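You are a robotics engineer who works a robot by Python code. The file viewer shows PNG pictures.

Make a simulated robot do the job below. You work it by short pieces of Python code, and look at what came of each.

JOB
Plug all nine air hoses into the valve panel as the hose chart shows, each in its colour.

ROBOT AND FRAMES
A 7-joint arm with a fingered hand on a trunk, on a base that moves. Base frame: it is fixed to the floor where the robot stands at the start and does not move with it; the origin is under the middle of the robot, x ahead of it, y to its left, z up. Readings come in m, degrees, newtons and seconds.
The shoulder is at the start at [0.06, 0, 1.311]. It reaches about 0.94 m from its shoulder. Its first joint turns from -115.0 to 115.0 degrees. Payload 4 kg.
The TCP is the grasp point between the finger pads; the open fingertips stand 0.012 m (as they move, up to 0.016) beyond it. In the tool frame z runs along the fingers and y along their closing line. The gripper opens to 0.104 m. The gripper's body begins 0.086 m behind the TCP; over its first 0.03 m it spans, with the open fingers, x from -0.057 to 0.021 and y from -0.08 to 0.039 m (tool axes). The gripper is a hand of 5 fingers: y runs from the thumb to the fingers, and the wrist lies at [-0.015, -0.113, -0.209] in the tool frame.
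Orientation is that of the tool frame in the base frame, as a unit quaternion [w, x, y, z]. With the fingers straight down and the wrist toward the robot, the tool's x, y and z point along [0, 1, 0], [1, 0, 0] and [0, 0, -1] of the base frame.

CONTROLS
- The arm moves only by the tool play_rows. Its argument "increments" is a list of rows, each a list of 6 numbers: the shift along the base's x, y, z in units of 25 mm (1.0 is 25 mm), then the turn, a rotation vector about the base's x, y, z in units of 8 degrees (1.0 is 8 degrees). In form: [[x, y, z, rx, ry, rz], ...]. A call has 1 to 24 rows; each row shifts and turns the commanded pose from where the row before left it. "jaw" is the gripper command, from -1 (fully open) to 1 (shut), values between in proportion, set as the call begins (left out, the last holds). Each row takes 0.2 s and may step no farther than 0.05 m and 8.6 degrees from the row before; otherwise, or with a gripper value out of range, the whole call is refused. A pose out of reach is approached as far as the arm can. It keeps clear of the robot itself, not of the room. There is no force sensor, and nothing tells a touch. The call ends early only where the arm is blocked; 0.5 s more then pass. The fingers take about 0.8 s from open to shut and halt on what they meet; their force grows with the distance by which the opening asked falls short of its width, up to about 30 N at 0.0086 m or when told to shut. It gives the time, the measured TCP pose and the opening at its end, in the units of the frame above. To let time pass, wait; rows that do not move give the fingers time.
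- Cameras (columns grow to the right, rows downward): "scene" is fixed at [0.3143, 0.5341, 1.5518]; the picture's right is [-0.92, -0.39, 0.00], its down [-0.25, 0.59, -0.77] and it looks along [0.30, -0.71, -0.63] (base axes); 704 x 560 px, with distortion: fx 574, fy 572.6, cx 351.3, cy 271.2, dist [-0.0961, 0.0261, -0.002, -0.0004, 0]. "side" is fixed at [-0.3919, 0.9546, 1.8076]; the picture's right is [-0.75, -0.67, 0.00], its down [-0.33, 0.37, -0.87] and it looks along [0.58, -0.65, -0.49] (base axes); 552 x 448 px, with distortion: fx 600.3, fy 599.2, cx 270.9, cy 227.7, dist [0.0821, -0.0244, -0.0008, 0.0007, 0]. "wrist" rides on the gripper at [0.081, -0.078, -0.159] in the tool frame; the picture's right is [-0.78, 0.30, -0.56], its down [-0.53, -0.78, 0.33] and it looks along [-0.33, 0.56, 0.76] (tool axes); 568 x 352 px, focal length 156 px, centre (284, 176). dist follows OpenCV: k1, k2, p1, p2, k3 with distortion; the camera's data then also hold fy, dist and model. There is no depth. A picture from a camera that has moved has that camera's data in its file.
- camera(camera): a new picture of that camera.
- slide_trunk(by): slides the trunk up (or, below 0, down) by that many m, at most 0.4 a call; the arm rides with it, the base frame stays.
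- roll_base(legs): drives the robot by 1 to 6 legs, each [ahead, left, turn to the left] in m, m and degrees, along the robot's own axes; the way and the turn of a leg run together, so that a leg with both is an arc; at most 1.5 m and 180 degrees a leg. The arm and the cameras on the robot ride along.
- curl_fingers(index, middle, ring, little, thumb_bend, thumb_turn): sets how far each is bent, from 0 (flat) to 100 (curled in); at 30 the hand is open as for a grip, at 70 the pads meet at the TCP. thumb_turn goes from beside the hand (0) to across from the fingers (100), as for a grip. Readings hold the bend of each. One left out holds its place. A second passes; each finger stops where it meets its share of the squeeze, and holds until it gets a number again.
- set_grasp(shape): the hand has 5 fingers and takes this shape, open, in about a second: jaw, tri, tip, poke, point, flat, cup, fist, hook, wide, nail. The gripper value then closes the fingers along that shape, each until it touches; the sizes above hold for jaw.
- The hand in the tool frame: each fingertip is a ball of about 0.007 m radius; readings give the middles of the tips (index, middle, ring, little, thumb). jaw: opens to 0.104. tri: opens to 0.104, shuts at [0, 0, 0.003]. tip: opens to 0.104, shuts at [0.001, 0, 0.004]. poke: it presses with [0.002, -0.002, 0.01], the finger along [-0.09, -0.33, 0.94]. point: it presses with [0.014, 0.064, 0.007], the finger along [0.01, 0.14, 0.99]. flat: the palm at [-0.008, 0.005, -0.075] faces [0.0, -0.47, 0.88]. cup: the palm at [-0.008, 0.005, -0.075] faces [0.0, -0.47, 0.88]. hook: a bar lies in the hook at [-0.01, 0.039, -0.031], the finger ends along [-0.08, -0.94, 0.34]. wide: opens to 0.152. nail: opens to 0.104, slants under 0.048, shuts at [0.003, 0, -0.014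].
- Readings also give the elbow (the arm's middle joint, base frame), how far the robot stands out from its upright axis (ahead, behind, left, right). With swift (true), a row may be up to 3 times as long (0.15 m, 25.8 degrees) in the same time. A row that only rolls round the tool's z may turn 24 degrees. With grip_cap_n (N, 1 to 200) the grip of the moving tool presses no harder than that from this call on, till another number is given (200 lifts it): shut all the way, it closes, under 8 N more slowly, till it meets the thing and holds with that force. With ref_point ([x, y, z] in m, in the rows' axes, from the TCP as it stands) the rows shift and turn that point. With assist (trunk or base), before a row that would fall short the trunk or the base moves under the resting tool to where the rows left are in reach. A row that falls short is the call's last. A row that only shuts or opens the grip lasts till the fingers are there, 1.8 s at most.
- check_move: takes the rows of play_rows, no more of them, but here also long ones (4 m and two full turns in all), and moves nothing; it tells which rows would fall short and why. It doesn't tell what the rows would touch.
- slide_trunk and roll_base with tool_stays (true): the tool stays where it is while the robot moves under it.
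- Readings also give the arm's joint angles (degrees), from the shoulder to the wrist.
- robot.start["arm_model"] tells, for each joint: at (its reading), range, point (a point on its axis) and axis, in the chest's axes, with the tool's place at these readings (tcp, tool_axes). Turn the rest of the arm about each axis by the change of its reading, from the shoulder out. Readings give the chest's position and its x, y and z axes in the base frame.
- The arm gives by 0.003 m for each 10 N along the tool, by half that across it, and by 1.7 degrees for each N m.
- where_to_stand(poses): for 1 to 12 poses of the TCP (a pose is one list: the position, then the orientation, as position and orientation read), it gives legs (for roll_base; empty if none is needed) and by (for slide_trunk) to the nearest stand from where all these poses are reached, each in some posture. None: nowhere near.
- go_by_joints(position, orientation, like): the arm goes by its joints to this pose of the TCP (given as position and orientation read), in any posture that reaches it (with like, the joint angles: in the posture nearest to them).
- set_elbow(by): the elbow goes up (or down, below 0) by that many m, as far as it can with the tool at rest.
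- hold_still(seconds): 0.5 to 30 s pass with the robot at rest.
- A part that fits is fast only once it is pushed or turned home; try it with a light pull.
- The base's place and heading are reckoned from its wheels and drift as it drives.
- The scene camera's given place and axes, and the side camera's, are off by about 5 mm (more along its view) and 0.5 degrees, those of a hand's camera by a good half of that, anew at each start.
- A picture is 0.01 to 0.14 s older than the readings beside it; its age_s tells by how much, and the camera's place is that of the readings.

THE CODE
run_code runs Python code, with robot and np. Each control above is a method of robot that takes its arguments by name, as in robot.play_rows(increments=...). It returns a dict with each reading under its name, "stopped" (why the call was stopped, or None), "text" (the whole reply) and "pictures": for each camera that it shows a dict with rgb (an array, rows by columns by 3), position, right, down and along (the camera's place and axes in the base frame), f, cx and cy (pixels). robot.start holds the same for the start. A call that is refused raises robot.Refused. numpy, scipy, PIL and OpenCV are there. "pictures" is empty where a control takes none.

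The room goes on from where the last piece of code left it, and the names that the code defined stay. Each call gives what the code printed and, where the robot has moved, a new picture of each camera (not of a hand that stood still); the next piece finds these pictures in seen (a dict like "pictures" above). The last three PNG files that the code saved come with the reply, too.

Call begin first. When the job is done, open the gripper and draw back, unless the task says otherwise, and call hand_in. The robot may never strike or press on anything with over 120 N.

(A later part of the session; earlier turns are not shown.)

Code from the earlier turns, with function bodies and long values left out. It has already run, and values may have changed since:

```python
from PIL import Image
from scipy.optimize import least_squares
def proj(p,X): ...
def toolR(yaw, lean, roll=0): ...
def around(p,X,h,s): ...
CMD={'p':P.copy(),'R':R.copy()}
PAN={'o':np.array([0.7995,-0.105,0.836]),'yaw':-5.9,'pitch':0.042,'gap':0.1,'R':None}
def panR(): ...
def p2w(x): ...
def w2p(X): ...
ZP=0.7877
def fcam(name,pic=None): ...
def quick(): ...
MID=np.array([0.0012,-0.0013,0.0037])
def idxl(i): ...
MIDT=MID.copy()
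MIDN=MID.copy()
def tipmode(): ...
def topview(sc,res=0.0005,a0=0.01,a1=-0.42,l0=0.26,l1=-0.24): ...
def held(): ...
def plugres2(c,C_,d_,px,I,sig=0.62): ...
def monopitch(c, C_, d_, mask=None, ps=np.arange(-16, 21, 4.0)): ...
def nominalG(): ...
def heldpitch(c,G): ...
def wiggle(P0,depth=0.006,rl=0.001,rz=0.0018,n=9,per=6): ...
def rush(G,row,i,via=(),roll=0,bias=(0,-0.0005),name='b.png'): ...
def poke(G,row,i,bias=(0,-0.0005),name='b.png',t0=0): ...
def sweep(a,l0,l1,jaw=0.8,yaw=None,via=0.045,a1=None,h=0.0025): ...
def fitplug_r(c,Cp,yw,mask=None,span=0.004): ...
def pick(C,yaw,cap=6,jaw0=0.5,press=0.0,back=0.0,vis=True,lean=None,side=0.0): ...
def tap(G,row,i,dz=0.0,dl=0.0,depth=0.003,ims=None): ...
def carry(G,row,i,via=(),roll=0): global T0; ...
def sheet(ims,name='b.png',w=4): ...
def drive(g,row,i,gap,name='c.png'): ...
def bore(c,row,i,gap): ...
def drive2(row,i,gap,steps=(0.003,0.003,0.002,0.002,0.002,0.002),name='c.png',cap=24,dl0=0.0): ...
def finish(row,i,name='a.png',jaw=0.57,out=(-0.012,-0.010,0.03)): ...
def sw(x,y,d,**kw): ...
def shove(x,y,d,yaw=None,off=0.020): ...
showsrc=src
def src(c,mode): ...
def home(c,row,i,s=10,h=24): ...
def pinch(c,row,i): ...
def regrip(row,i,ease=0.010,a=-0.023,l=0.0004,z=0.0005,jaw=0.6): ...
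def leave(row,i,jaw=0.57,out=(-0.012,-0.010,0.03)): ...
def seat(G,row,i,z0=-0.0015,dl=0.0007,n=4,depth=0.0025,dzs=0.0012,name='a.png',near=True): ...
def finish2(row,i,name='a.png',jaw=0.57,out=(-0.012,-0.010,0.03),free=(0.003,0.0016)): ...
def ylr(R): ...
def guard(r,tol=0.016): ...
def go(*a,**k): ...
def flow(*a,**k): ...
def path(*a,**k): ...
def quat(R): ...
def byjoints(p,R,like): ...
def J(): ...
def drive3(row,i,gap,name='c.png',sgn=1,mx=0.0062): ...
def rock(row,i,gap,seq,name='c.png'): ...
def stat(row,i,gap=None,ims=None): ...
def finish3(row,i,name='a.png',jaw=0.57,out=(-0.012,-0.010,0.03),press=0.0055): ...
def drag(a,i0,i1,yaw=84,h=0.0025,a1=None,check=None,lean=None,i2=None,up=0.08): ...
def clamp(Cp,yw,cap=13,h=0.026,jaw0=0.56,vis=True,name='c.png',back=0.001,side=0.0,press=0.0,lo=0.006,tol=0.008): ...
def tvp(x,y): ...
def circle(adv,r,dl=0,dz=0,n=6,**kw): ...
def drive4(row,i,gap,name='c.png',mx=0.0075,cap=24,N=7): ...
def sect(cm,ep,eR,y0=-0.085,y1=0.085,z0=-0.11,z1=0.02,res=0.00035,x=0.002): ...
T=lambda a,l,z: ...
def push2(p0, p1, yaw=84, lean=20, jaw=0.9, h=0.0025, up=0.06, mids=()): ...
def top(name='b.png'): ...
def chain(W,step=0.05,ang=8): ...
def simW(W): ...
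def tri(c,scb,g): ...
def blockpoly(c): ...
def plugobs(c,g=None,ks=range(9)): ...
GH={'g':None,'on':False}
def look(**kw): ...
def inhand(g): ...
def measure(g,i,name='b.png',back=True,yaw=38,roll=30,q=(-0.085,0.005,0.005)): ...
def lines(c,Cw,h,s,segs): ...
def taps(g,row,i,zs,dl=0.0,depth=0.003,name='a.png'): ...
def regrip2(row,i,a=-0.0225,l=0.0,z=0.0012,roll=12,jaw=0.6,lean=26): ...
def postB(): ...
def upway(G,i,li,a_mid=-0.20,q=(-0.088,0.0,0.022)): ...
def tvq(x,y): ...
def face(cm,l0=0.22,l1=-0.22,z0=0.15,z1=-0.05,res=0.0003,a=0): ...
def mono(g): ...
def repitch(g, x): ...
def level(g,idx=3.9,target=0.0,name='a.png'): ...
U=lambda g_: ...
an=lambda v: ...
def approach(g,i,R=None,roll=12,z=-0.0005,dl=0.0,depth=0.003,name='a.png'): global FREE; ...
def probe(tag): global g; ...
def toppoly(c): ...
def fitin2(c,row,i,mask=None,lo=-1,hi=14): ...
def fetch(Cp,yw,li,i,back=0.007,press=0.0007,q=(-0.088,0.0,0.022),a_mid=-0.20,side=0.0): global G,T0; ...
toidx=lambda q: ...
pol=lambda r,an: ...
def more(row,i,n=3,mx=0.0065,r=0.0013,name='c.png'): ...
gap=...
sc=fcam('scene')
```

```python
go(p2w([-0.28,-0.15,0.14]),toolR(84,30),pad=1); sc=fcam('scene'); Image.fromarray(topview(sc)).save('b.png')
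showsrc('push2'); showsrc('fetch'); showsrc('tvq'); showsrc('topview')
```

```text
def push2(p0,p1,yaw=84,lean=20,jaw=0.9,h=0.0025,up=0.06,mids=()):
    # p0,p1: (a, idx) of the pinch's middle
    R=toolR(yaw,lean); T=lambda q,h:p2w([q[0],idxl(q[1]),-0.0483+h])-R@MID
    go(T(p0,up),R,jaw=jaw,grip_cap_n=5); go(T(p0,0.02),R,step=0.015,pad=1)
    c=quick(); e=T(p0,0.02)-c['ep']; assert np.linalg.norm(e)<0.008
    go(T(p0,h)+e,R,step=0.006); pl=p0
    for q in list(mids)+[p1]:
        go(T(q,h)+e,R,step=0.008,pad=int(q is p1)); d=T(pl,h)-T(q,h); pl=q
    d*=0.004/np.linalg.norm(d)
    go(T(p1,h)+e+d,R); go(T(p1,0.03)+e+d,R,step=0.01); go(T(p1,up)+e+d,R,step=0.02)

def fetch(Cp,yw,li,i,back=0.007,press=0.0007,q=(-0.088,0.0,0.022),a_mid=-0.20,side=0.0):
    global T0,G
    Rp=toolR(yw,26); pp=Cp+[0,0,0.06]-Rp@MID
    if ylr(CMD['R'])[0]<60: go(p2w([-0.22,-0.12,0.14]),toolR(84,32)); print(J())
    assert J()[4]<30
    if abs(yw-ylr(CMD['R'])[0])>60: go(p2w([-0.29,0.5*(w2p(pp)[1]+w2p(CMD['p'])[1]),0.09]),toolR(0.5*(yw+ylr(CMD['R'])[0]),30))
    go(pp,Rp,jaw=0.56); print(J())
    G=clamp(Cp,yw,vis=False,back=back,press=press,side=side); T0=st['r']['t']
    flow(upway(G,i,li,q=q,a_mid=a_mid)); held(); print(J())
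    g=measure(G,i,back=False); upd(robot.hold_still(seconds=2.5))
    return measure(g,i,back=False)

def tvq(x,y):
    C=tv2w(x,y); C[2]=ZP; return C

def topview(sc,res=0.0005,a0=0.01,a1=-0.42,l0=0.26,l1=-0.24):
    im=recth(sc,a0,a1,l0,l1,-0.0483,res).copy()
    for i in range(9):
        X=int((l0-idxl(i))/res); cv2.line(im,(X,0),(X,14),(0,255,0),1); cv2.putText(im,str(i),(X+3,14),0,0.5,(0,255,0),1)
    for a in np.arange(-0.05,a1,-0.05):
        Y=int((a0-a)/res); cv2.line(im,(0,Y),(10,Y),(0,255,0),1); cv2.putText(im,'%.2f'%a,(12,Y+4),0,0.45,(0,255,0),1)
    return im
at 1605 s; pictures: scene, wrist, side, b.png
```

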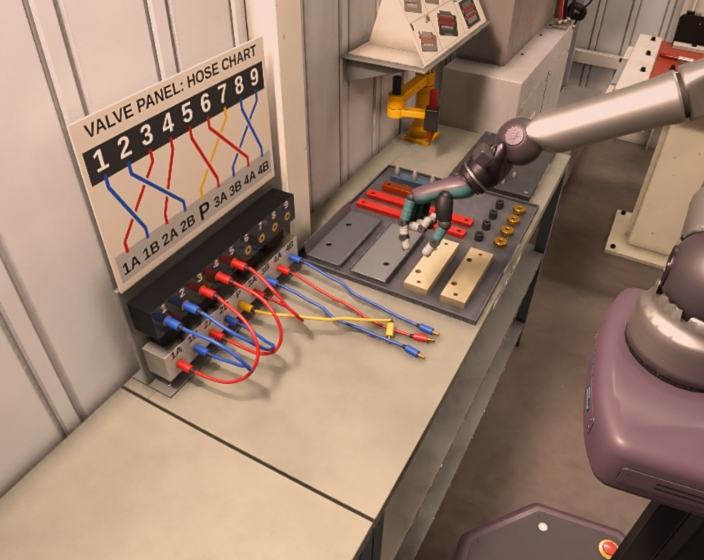

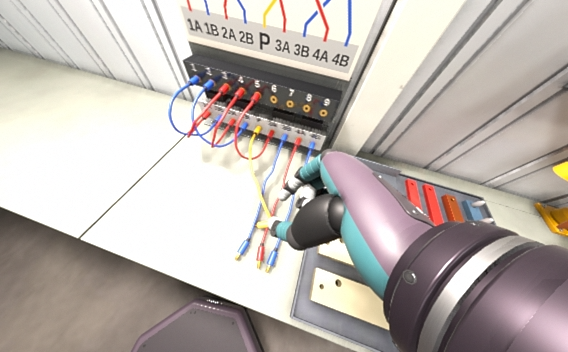

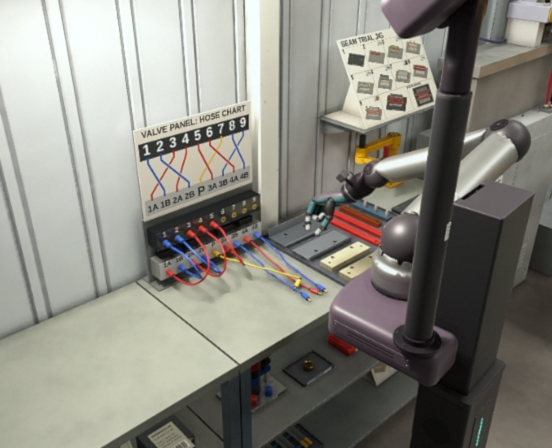

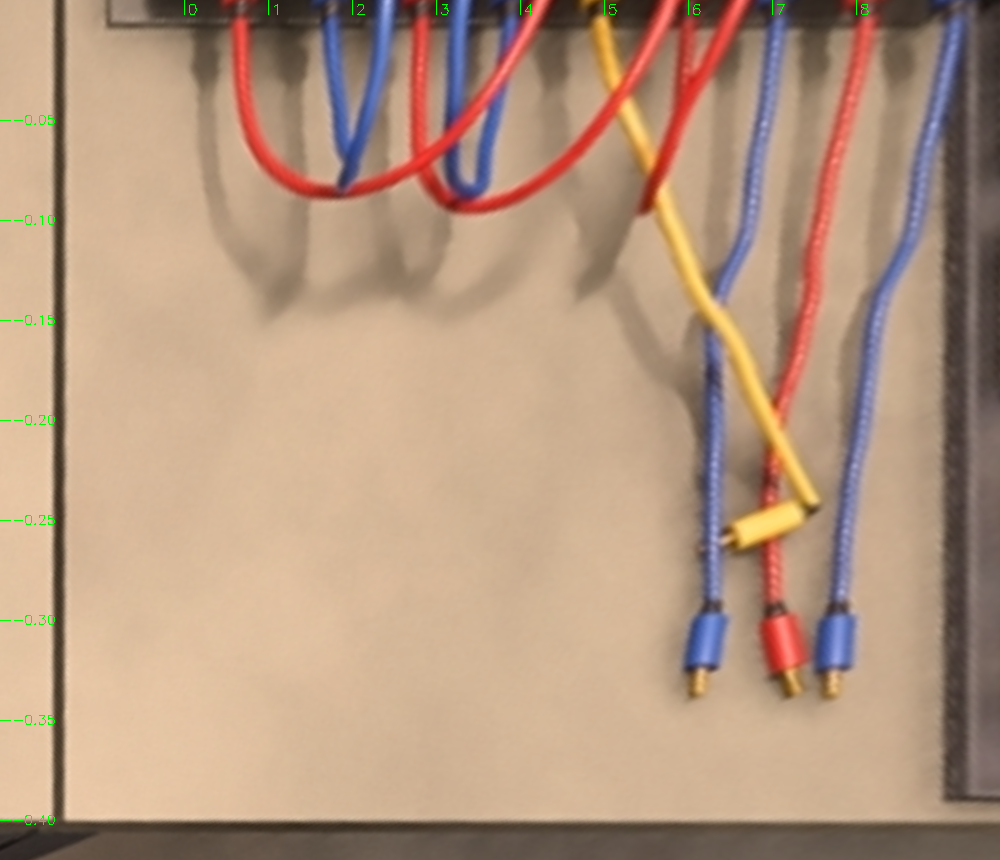

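```python
for n in ['clamp','upway','measure','straighten','approach','drive4','finish3','regrip2','more','taps','drag','go','flow','toolR','postB','nailmode','tipmode','look','fcam','around','held','quick','pol','inhand','face']:
    try: showsrc(n)
    except Exception as e: print(n,e)
```

```text
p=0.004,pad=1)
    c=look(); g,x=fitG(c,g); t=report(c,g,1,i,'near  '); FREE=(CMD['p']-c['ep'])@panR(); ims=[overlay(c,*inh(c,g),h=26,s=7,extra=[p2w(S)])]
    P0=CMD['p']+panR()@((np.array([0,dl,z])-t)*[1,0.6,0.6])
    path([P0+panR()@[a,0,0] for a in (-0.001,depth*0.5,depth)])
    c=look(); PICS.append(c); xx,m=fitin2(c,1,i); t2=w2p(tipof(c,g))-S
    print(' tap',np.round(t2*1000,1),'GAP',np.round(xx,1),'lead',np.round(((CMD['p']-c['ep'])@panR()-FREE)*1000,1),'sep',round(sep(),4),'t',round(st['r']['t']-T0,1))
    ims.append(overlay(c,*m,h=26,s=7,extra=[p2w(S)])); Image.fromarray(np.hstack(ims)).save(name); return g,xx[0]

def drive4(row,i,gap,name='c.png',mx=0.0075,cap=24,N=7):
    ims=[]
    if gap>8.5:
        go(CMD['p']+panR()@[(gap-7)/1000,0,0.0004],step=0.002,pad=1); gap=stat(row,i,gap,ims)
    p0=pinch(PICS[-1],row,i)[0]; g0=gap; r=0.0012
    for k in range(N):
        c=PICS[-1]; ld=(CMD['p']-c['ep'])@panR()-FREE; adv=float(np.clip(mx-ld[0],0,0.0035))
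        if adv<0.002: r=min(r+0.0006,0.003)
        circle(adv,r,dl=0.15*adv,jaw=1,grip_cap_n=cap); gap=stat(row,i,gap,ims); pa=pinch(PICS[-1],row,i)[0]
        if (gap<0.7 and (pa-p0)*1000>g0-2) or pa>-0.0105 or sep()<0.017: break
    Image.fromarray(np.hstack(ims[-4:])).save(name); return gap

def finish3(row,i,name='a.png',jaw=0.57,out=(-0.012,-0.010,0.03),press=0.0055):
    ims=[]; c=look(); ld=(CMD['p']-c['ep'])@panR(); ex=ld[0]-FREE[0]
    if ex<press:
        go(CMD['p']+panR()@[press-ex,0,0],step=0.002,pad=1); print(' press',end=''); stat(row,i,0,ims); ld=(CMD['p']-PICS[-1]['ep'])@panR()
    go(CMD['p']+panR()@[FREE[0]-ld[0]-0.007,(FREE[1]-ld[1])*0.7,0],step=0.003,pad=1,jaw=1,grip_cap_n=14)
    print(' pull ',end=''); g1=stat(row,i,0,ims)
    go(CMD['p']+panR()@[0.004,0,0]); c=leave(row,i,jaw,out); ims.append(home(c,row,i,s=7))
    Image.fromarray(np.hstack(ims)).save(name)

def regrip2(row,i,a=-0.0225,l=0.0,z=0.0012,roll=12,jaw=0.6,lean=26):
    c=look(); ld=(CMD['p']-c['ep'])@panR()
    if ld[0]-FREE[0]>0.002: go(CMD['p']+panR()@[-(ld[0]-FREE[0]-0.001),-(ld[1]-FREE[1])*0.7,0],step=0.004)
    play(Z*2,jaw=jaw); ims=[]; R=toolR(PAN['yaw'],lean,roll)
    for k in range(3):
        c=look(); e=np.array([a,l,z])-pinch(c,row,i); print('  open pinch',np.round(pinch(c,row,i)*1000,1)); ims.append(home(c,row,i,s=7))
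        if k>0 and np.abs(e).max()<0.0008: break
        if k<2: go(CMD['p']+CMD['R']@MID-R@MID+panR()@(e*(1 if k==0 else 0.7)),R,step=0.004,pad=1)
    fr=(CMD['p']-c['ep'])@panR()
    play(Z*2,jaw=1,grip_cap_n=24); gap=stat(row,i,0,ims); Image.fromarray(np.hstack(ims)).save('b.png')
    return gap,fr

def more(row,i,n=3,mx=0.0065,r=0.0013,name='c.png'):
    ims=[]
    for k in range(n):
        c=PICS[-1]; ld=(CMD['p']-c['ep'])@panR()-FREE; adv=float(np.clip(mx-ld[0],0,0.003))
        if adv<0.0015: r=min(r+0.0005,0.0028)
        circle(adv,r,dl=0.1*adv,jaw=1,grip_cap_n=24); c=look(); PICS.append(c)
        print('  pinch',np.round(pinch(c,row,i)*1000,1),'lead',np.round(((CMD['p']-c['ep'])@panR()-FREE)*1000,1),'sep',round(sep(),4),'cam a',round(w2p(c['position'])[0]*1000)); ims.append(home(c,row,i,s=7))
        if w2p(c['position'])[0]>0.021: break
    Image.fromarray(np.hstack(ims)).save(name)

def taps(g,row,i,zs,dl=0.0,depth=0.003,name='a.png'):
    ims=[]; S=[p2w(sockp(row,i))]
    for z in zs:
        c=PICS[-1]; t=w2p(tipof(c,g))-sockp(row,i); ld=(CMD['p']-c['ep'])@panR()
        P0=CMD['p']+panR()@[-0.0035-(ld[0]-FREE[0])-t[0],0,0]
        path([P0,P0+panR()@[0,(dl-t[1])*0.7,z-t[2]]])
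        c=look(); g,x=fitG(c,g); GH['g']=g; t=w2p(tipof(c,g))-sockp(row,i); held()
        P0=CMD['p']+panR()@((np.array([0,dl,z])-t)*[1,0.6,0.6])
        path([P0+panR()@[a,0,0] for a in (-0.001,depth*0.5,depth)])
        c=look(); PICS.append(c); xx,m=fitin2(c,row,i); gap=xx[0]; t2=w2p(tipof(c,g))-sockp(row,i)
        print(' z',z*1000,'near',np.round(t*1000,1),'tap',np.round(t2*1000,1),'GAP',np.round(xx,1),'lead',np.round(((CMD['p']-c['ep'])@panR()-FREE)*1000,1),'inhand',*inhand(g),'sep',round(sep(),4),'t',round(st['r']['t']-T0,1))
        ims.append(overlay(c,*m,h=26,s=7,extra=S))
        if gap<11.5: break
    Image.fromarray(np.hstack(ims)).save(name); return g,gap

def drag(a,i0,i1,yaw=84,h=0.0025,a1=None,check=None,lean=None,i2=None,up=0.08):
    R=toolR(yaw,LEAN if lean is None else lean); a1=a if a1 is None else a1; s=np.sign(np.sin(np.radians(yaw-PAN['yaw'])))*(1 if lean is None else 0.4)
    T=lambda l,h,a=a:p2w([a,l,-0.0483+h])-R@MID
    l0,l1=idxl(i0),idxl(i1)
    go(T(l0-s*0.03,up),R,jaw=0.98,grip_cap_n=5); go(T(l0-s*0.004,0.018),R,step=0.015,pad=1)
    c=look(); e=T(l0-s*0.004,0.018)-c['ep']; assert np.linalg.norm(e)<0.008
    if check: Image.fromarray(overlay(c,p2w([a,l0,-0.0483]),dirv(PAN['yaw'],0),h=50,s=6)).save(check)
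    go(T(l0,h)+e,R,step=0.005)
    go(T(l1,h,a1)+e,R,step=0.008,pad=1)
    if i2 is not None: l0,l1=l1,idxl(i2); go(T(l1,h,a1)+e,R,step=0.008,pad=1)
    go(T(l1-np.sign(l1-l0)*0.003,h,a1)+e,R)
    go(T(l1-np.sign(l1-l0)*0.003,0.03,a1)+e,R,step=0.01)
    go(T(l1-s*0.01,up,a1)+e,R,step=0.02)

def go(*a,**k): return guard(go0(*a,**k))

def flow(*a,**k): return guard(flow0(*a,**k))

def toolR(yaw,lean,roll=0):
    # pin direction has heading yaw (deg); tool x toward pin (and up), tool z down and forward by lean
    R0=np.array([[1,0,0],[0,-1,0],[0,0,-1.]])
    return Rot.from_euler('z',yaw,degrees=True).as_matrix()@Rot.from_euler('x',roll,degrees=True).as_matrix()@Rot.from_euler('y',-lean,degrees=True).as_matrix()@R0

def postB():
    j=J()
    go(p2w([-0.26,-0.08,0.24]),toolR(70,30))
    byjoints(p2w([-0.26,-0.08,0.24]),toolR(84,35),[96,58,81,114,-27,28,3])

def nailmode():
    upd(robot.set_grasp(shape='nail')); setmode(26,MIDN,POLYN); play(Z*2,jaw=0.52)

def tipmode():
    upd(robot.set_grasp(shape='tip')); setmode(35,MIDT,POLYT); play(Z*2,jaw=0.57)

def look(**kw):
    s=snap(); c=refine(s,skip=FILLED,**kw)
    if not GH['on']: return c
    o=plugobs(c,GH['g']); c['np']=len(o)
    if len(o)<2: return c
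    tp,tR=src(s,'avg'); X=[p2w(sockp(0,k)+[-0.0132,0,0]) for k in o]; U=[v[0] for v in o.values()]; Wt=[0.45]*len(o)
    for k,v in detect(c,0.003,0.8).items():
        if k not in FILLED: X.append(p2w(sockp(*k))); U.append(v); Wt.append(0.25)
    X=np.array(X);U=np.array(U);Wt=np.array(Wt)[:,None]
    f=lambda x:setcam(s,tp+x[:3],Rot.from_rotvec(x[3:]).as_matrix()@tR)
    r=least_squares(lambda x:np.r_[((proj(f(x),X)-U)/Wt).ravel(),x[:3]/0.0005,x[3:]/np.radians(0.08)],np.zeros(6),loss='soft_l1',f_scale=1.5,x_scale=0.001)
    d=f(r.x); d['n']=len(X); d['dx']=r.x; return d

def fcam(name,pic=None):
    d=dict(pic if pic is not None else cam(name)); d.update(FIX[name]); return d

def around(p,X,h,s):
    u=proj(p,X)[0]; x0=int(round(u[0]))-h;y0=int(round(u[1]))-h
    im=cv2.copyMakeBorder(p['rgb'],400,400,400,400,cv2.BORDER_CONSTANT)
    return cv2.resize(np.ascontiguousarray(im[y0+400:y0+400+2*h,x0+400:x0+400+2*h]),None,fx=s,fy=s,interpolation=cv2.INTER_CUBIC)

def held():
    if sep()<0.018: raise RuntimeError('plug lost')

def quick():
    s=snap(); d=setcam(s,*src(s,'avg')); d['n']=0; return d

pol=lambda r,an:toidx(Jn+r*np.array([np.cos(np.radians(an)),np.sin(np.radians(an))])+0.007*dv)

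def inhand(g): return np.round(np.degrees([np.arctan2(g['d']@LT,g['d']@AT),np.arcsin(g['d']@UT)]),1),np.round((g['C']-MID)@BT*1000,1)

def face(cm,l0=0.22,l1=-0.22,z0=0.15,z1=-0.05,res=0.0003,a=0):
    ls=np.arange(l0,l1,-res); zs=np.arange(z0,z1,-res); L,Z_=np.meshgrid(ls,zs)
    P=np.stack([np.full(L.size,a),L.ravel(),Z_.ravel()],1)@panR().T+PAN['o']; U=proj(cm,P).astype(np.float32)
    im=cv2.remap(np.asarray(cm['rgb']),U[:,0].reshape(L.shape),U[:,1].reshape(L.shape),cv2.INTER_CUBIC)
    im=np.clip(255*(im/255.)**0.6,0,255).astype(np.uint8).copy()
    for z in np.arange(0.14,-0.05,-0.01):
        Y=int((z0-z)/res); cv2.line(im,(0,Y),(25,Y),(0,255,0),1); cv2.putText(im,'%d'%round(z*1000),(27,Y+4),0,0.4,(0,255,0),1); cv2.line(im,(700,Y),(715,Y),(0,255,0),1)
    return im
at 1605 s; pictures: none, as the robot has not moved
```

```python
for n in ['clamp','upway','measure','straighten','approach']:
    try: showsrc(n)
    except Exception as e: print(n,e)
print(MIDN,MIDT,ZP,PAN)
```

```text
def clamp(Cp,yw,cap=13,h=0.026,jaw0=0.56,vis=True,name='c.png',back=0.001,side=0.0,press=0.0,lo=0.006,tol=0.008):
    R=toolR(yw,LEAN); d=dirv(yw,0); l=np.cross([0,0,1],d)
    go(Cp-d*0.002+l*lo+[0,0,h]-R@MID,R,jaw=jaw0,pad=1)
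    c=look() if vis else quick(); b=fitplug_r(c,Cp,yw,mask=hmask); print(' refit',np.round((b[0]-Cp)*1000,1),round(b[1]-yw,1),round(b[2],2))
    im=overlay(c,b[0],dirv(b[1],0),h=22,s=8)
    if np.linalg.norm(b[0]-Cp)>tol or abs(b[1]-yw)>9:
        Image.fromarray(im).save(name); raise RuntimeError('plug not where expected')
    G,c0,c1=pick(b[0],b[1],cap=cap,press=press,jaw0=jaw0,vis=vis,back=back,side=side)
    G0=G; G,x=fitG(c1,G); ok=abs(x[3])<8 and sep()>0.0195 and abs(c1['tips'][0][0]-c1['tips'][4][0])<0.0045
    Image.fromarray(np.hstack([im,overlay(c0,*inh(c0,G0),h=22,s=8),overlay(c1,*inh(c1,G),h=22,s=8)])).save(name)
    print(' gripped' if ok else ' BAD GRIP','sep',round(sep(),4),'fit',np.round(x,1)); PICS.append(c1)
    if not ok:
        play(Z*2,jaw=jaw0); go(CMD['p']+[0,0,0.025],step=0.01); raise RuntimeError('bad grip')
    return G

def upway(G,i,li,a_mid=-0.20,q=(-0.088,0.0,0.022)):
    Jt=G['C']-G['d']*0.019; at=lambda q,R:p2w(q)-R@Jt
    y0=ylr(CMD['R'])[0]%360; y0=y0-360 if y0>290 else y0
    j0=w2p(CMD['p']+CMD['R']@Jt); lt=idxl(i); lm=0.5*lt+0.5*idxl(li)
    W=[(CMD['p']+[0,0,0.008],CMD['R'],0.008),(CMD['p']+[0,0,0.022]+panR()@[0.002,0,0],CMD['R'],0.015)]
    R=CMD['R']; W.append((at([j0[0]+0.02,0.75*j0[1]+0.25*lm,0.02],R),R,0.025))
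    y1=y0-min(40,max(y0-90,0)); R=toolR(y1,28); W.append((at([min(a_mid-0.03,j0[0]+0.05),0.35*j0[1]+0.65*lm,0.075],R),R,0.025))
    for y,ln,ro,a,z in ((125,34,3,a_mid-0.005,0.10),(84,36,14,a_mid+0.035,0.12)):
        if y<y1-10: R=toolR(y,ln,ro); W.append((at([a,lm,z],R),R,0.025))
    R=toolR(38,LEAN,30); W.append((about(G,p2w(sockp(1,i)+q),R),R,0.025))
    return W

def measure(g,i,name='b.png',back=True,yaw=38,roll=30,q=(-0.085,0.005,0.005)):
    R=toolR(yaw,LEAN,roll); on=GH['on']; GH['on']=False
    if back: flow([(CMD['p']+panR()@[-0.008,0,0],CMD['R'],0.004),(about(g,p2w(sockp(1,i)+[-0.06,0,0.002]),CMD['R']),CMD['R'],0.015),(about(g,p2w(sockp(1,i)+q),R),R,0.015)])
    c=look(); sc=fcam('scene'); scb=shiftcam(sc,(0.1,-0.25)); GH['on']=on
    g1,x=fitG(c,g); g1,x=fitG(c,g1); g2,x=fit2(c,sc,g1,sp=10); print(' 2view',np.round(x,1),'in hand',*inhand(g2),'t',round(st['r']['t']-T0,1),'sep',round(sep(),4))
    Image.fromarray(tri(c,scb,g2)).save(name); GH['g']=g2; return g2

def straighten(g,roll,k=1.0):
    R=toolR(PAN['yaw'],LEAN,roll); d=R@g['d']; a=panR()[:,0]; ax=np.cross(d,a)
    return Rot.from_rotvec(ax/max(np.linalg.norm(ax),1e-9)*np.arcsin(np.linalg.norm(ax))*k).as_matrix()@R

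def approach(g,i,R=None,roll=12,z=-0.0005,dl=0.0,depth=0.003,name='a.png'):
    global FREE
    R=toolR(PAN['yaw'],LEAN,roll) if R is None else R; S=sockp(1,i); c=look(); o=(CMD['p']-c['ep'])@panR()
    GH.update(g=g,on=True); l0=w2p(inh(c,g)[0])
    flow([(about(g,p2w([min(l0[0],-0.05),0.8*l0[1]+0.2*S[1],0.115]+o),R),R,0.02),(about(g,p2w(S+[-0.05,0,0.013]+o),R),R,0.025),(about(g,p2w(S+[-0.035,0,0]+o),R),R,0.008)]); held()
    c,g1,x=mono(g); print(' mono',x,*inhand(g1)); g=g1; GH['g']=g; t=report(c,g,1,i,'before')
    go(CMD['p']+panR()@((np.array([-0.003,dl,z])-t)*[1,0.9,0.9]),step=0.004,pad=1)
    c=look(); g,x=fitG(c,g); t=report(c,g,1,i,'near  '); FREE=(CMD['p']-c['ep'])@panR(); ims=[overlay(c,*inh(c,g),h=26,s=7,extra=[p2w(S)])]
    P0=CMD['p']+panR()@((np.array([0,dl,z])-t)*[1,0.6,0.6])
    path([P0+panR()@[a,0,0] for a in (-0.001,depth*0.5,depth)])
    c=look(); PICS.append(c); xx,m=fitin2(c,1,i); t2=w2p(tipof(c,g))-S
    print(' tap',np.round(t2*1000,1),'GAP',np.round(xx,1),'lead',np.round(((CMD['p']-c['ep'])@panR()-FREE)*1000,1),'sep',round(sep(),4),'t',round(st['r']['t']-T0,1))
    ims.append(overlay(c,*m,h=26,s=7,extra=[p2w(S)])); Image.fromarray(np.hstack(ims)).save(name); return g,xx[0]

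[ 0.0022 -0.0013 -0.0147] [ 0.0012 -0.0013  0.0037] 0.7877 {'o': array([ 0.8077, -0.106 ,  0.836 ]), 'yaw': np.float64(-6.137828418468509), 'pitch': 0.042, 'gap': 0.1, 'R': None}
at 1605 s; pictures: none, as the robot has not moved
```

```python
go(p2w([-0.27,-0.08,0.06]),toolR(84,30),pad=1); c=quick(); sc=fcam('scene'); sd=fcam('side')
X=p2w([-0.25,idxl(6.6),-0.04])
Image.fromarray(np.hstack([around(c,X,60,5),around(sc,X,60,5),around(sd,X,60,5)])).save('a.png')
print(proj(c,X),proj(sc,X),proj(sd,X),c['position'],w2p(c['position']),idxl(6.6),idxl(0),idxl(8))
```

```text
[[295.3683 225.6425]] [[385.6453 330.0188]] [[294.3283 282.4557]] [ 0.4584 -0.1564  1.0743] [-0.342  -0.0875  0.2383] -0.10919999999999999 0.168 -0.168
at 1606 s; pictures: scene, wrist, side, a.png
```

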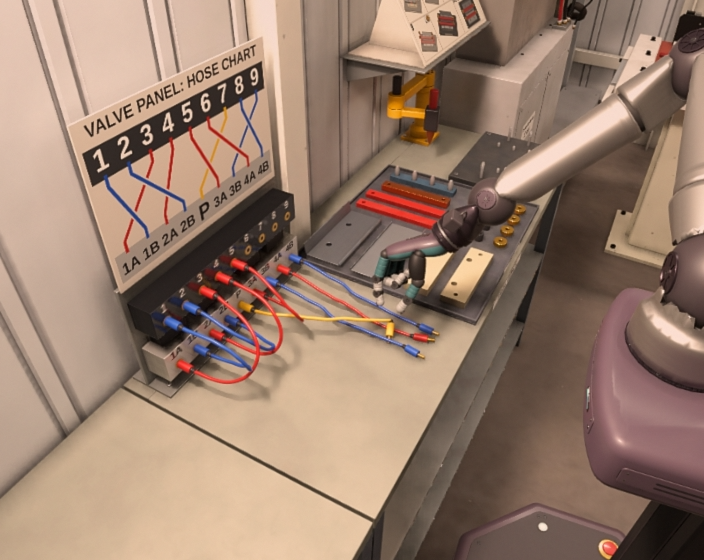

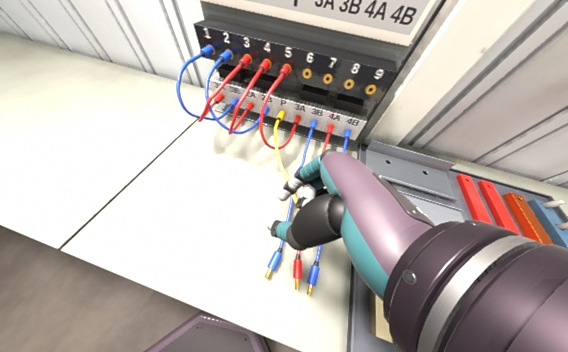

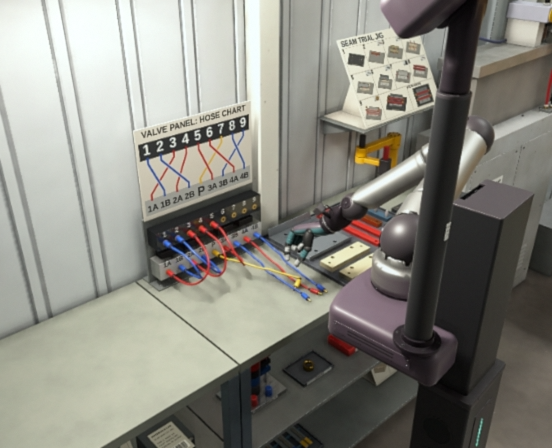

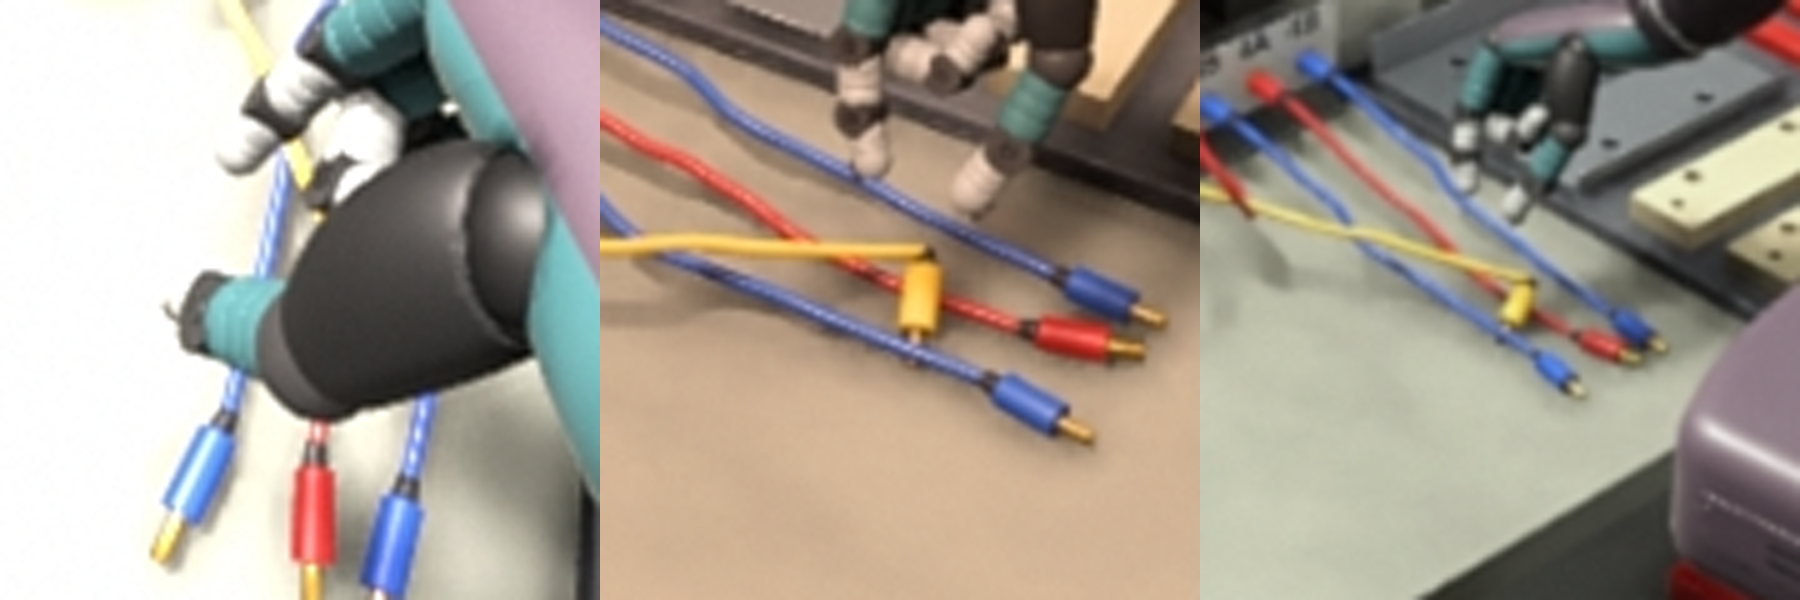

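```python
go(p2w([-0.25,-0.16,0.04]),toolR(100,30),pad=1); c=quick(); sc=fcam('scene'); sd=fcam('side')
X=p2w([-0.25,idxl(6.6),-0.04])
Image.fromarray(np.hstack([around(c,X,40,7),around(sc,X,40,7),around(sd,X,40,7)])).save('a.png')
print(proj(c,X),proj(sc,X),proj(sd,X))
for n in ['fit2','fitG','fitplug_r','pick','tri','inh','about']: showsrc(n)
```

```text
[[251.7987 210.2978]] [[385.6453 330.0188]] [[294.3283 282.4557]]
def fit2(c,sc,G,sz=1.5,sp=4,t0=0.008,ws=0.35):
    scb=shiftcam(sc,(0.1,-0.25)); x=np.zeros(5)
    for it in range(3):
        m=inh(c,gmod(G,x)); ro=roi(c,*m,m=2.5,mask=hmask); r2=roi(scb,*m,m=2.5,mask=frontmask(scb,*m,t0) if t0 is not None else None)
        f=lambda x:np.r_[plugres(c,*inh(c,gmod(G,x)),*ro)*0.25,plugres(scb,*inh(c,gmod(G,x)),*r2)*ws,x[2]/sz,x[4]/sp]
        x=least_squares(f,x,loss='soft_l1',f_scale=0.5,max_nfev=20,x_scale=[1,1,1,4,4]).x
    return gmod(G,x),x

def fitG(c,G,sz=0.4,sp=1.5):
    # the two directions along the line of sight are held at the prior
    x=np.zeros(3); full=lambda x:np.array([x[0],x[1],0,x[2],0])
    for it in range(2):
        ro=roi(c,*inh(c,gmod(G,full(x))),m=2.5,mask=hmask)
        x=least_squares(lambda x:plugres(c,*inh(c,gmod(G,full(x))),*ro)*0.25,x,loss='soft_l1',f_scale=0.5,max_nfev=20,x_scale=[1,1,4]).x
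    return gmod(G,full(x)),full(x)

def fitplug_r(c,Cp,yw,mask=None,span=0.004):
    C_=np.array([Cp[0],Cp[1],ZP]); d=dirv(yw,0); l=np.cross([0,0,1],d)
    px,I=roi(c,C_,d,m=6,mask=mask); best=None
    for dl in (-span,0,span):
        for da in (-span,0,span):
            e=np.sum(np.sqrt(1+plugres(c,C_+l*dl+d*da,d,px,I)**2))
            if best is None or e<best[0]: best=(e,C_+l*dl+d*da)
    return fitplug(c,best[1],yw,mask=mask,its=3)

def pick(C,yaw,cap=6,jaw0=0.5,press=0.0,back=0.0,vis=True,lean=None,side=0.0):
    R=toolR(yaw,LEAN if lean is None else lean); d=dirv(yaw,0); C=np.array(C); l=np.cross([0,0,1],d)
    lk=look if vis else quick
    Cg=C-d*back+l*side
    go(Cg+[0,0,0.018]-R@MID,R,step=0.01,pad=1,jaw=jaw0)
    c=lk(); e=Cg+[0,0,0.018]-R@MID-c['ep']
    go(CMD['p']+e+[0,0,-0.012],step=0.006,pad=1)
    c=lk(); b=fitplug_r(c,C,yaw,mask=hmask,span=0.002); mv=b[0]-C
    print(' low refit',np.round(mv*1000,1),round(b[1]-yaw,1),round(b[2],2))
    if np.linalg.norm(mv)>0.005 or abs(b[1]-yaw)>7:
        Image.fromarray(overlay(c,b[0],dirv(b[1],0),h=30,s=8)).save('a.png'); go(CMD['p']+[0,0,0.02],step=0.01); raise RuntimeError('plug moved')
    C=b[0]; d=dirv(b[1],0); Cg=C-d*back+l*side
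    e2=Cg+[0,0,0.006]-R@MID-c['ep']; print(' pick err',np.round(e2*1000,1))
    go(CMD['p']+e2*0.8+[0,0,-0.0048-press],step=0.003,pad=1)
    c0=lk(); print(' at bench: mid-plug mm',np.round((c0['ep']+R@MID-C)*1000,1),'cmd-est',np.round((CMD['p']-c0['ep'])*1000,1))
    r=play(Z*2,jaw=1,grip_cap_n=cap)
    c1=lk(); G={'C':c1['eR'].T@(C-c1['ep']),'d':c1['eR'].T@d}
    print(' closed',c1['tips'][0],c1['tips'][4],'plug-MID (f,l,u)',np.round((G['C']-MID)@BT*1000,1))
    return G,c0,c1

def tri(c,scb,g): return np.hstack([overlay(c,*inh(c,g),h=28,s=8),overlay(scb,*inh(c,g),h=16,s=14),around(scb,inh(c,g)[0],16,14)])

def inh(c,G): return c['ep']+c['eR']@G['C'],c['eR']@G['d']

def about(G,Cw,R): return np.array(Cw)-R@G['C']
at 1607 s; pictures: scene, wrist, side, a.png
```

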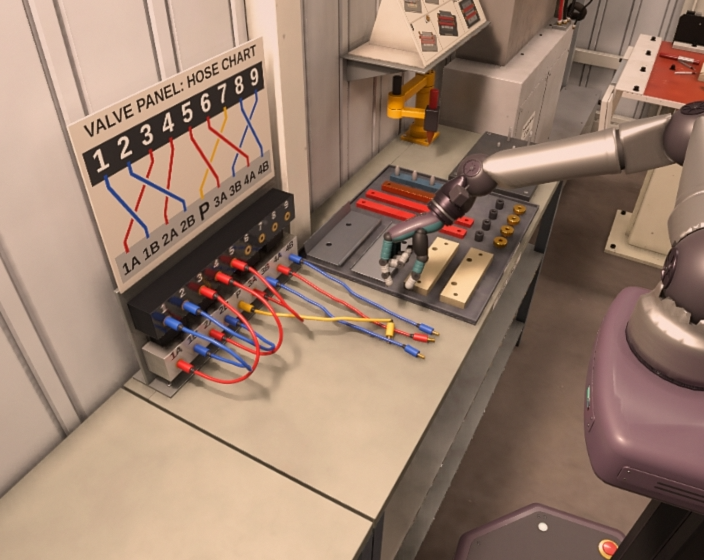

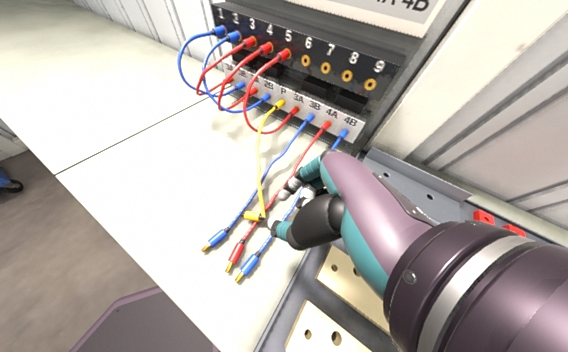

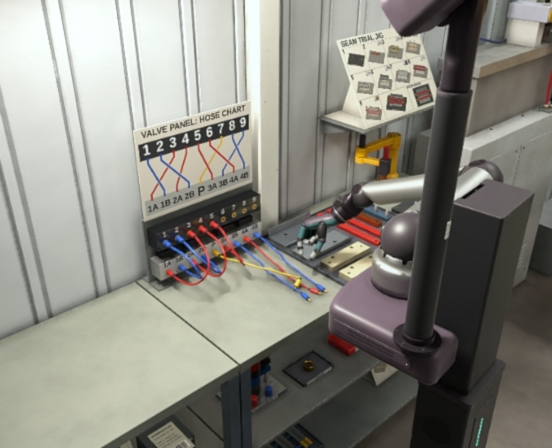

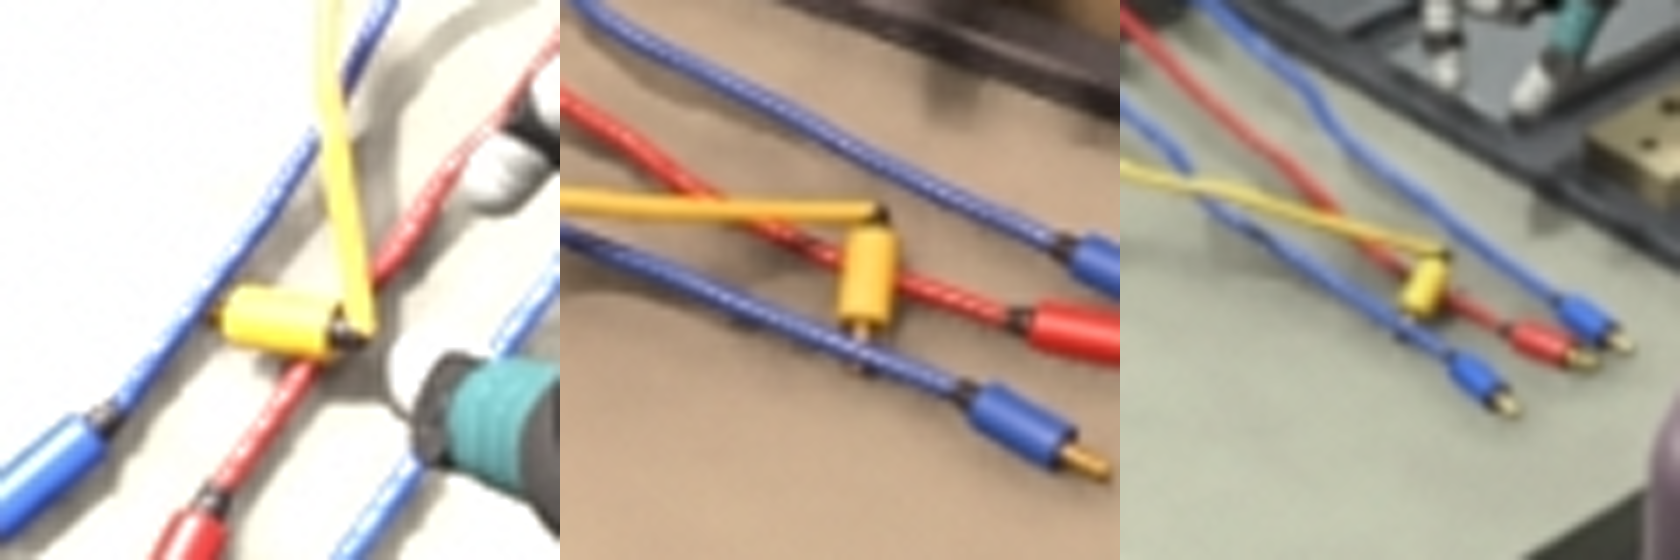

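```python
def px(p,X,h,s,x,y):
    u=proj(p,X)[0]; return np.array([int(round(u[0]))-h+(x+0.5)/s-0.5,int(round(u[1]))-h+(y+0.5)/s-0.5])
def trian(cs,us,X0):
    r=least_squares(lambda X:np.concatenate([proj(c_,X)[0]-u for c_,u in zip(cs,us)]),X0); return r.x,np.round(r.fun,1)
for nm,pts in dict(joint=[(362,335),(877-560,213),(1443-1120,250)],mid=[(279,321),(868-560,276),(1425-1120,288)]).items():
    P,e=trian([c,sc,sd],[px(k,X,40,7,*p) for k,p in zip([c,sc,sd],pts)],X); q=w2p(P); print(nm,np.round(q,4),toidx(q[:2]),'above bench',round(q[2]+0.0483+0.0093,4),e)
    if nm=='joint': YJ=P
    else: YM=P
d=(YM-YJ)/np.linalg.norm(YM-YJ); print(np.degrees(np.arctan2(d[1],d[0])),np.degrees(np.arcsin(d[2])),np.linalg.norm(YM-YJ),ZP,YM)
```

```text
joint [-0.2493 -0.1335 -0.0345] (np.float64(-0.24932749335799415), np.float64(7.177529281762013)) above bench 0.0231 [ 0.1 -0.5  0.3 -0.1  0.3  0.5]
mid [-0.2566 -0.1145 -0.0396] (np.float64(-0.256602727453858), np.float64(6.725664105247525)) above bench 0.018 [ 0.2 -0.4  0.5  0.3  0.  -0.1]
104.83620395831012 -13.924239668148509 0.020940354419821727 0.7877 [ 0.5404 -0.1924  0.7964]
at 1607 s; pictures: none, as the robot has not moved
```

```python
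go(p2w([-0.30,idxl(6.7),0.04]),toolR(84,25))
push2((-0.304,6.66),(-0.288,3.9),yaw=84,lean=20,jaw=0.98,mids=[(-0.301,5.4)])
go(p2w([-0.28,-0.15,0.14]),toolR(84,30),pad=1); sc=fcam('scene'); Image.fromarray(topview(sc)).save('b.png')
```

```text
at 1622 s; pictures: scene, wrist, side, b.png
```

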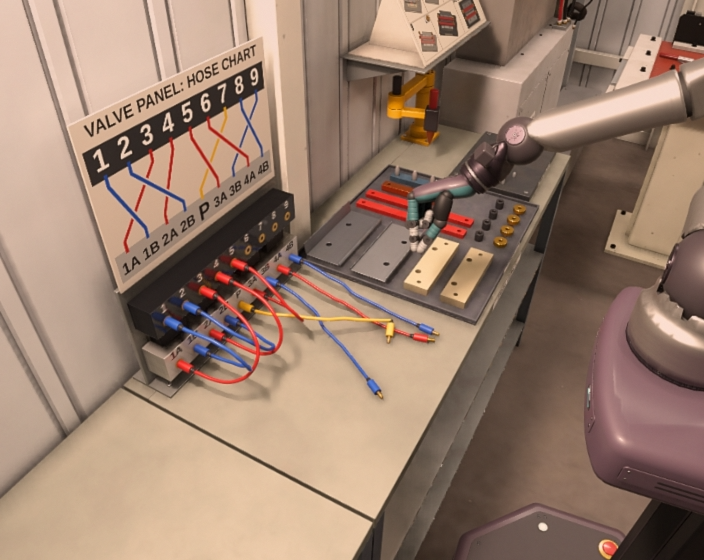

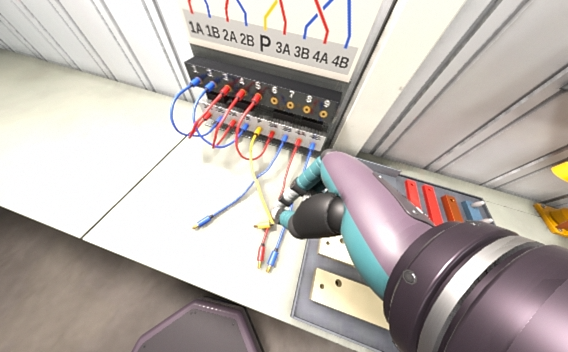

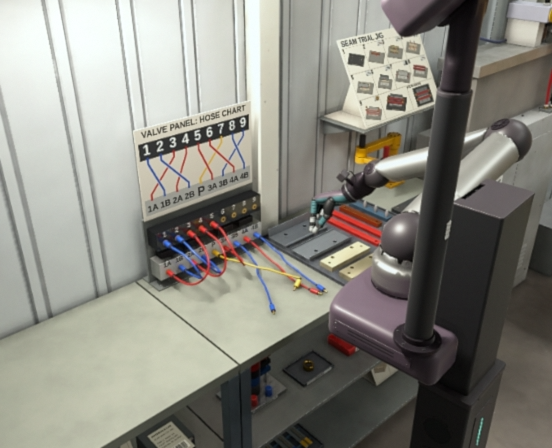

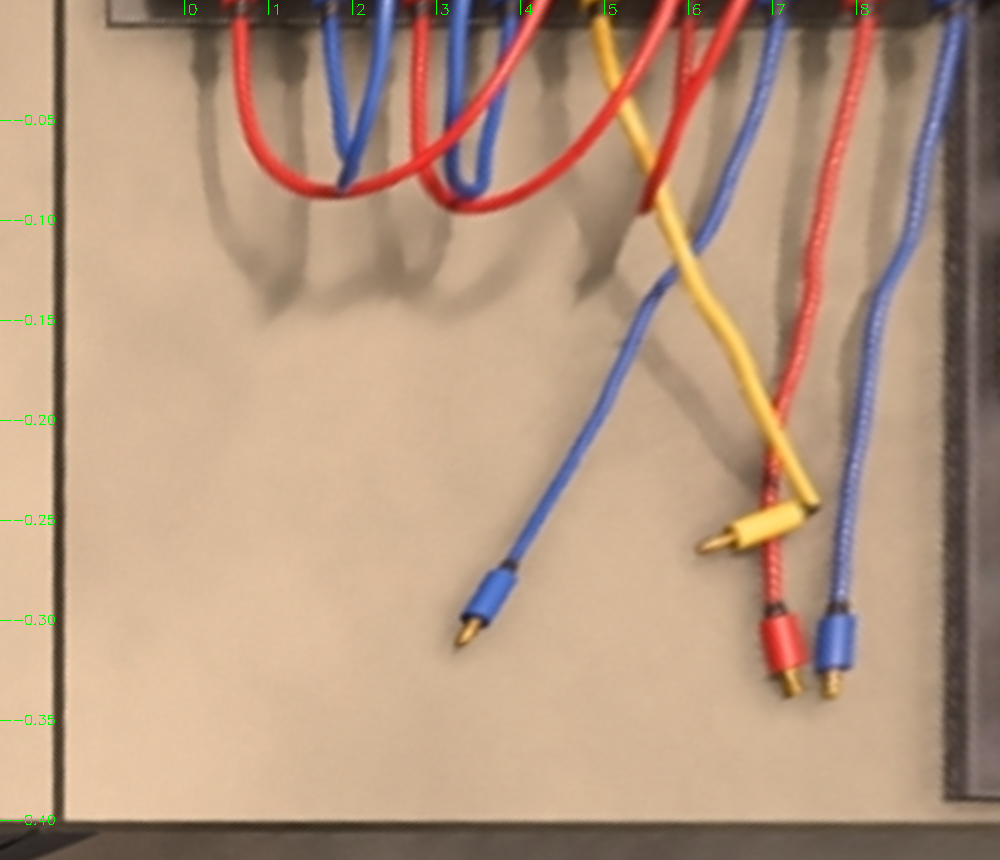

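```python
def push3(pts,yaw=84,lean=20,jaw=0.98,up=0.06):
    R=toolR(yaw,lean); T=lambda q,h:p2w([q[0],idxl(q[1]),-0.0483+h])-R@MID
    p0=pts[0]; go(T(p0,up),R,jaw=jaw,grip_cap_n=5); go(T(p0,p0[2]+0.02),R,step=0.015,pad=1)
    c=quick(); e=T(p0,p0[2]+0.02)-c['ep']; assert np.linalg.norm(e)<0.008
    go(T(p0,p0[2])+e,R,step=0.006); pl=p0
    for k,q in enumerate(pts[1:]):
        go(T(q,q[2])+e,R,step=0.007,pad=int(k==len(pts)-2)); d=T(pl,0)-T(q,0); pl=q
    d*=0.004/np.linalg.norm(d)
    go(T(pl,pl[2])+e+d,R); go(T(pl,0.03)+e+d,R,step=0.01); go(T(pl,up)+e+d,R,step=0.02)
def tv():
    global sc
    go(p2w([-0.28,-0.15,0.14]),toolR(84,30),pad=1); sc=fcam('scene'); Image.fromarray(topview(sc)).save('b.png')
push3([(-0.240,7.52,0.012),(-0.244,6.7,0.012),(-0.247,6.4,0.006),(-0.252,5.9,0.003),(-0.262,5.1,0.0025)])
tv()
```

```text
at 1638 s; pictures: scene, wrist, side, b.png
```

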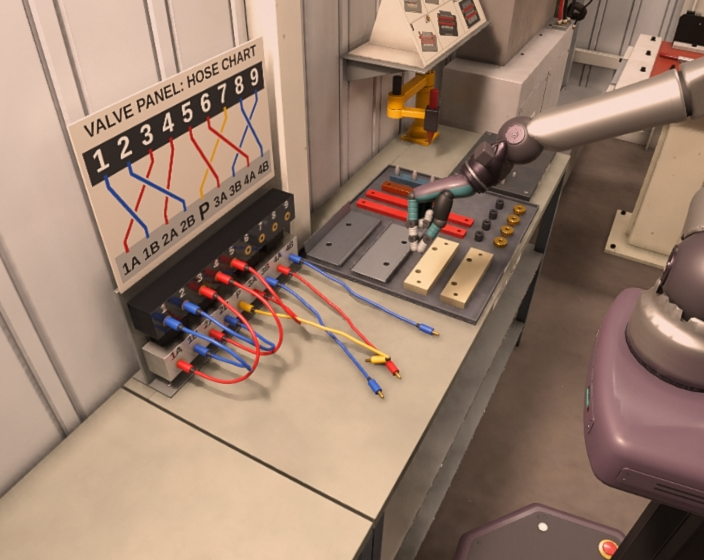

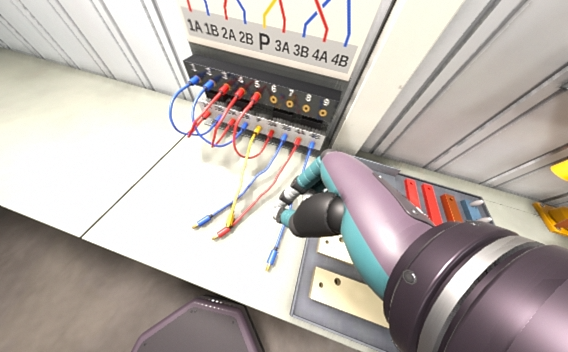

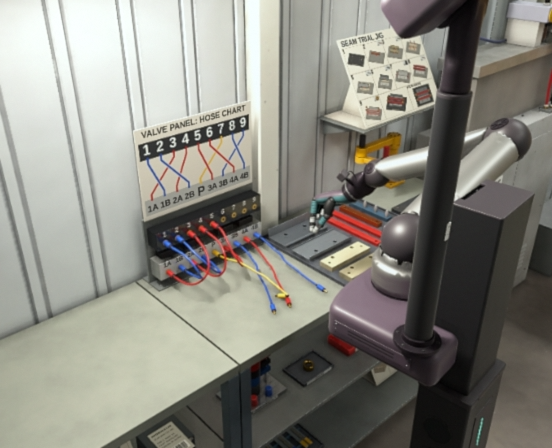

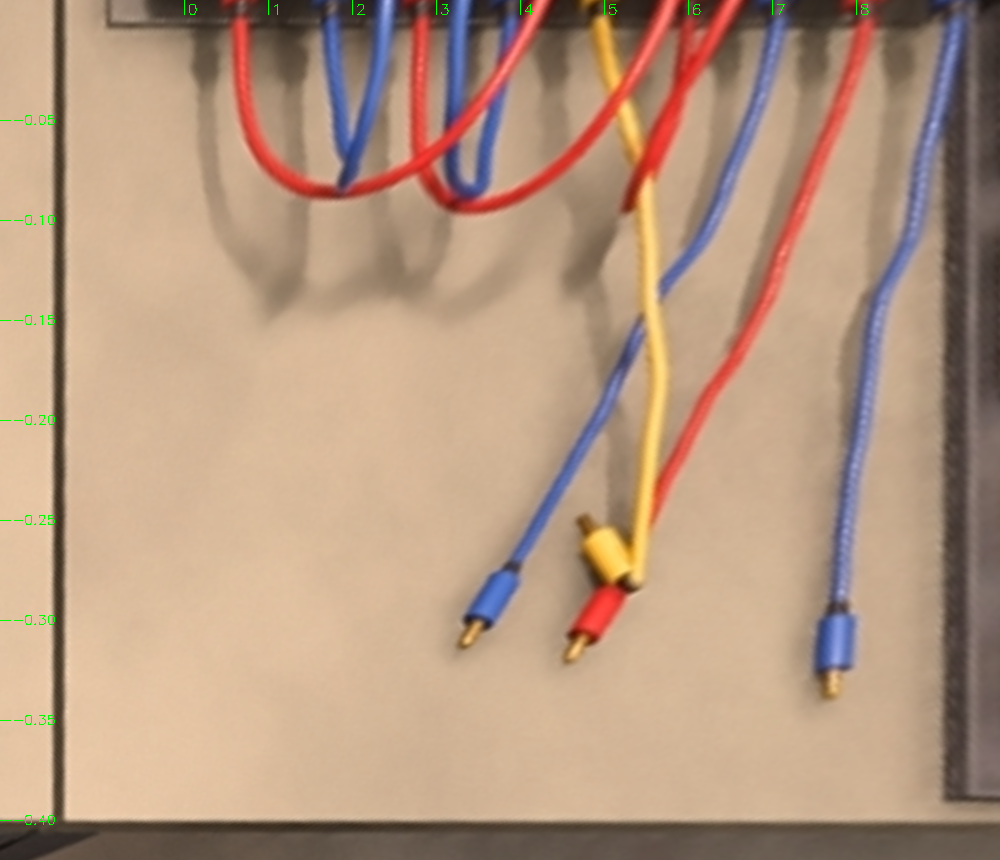

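```python
go(p2w([-0.28,-0.11,0.04]),toolR(100,30),pad=1); c=quick(); sc=fcam('scene'); sd=fcam('side')
X=p2w([-0.28,idxl(5.0),-0.04])
Image.fromarray(np.hstack([around(c,X,40,7),around(sc,X,40,7),around(sd,X,40,7)])).save('a.png')
```

```text
at 1640 s; pictures: scene, wrist, side, a.png
```

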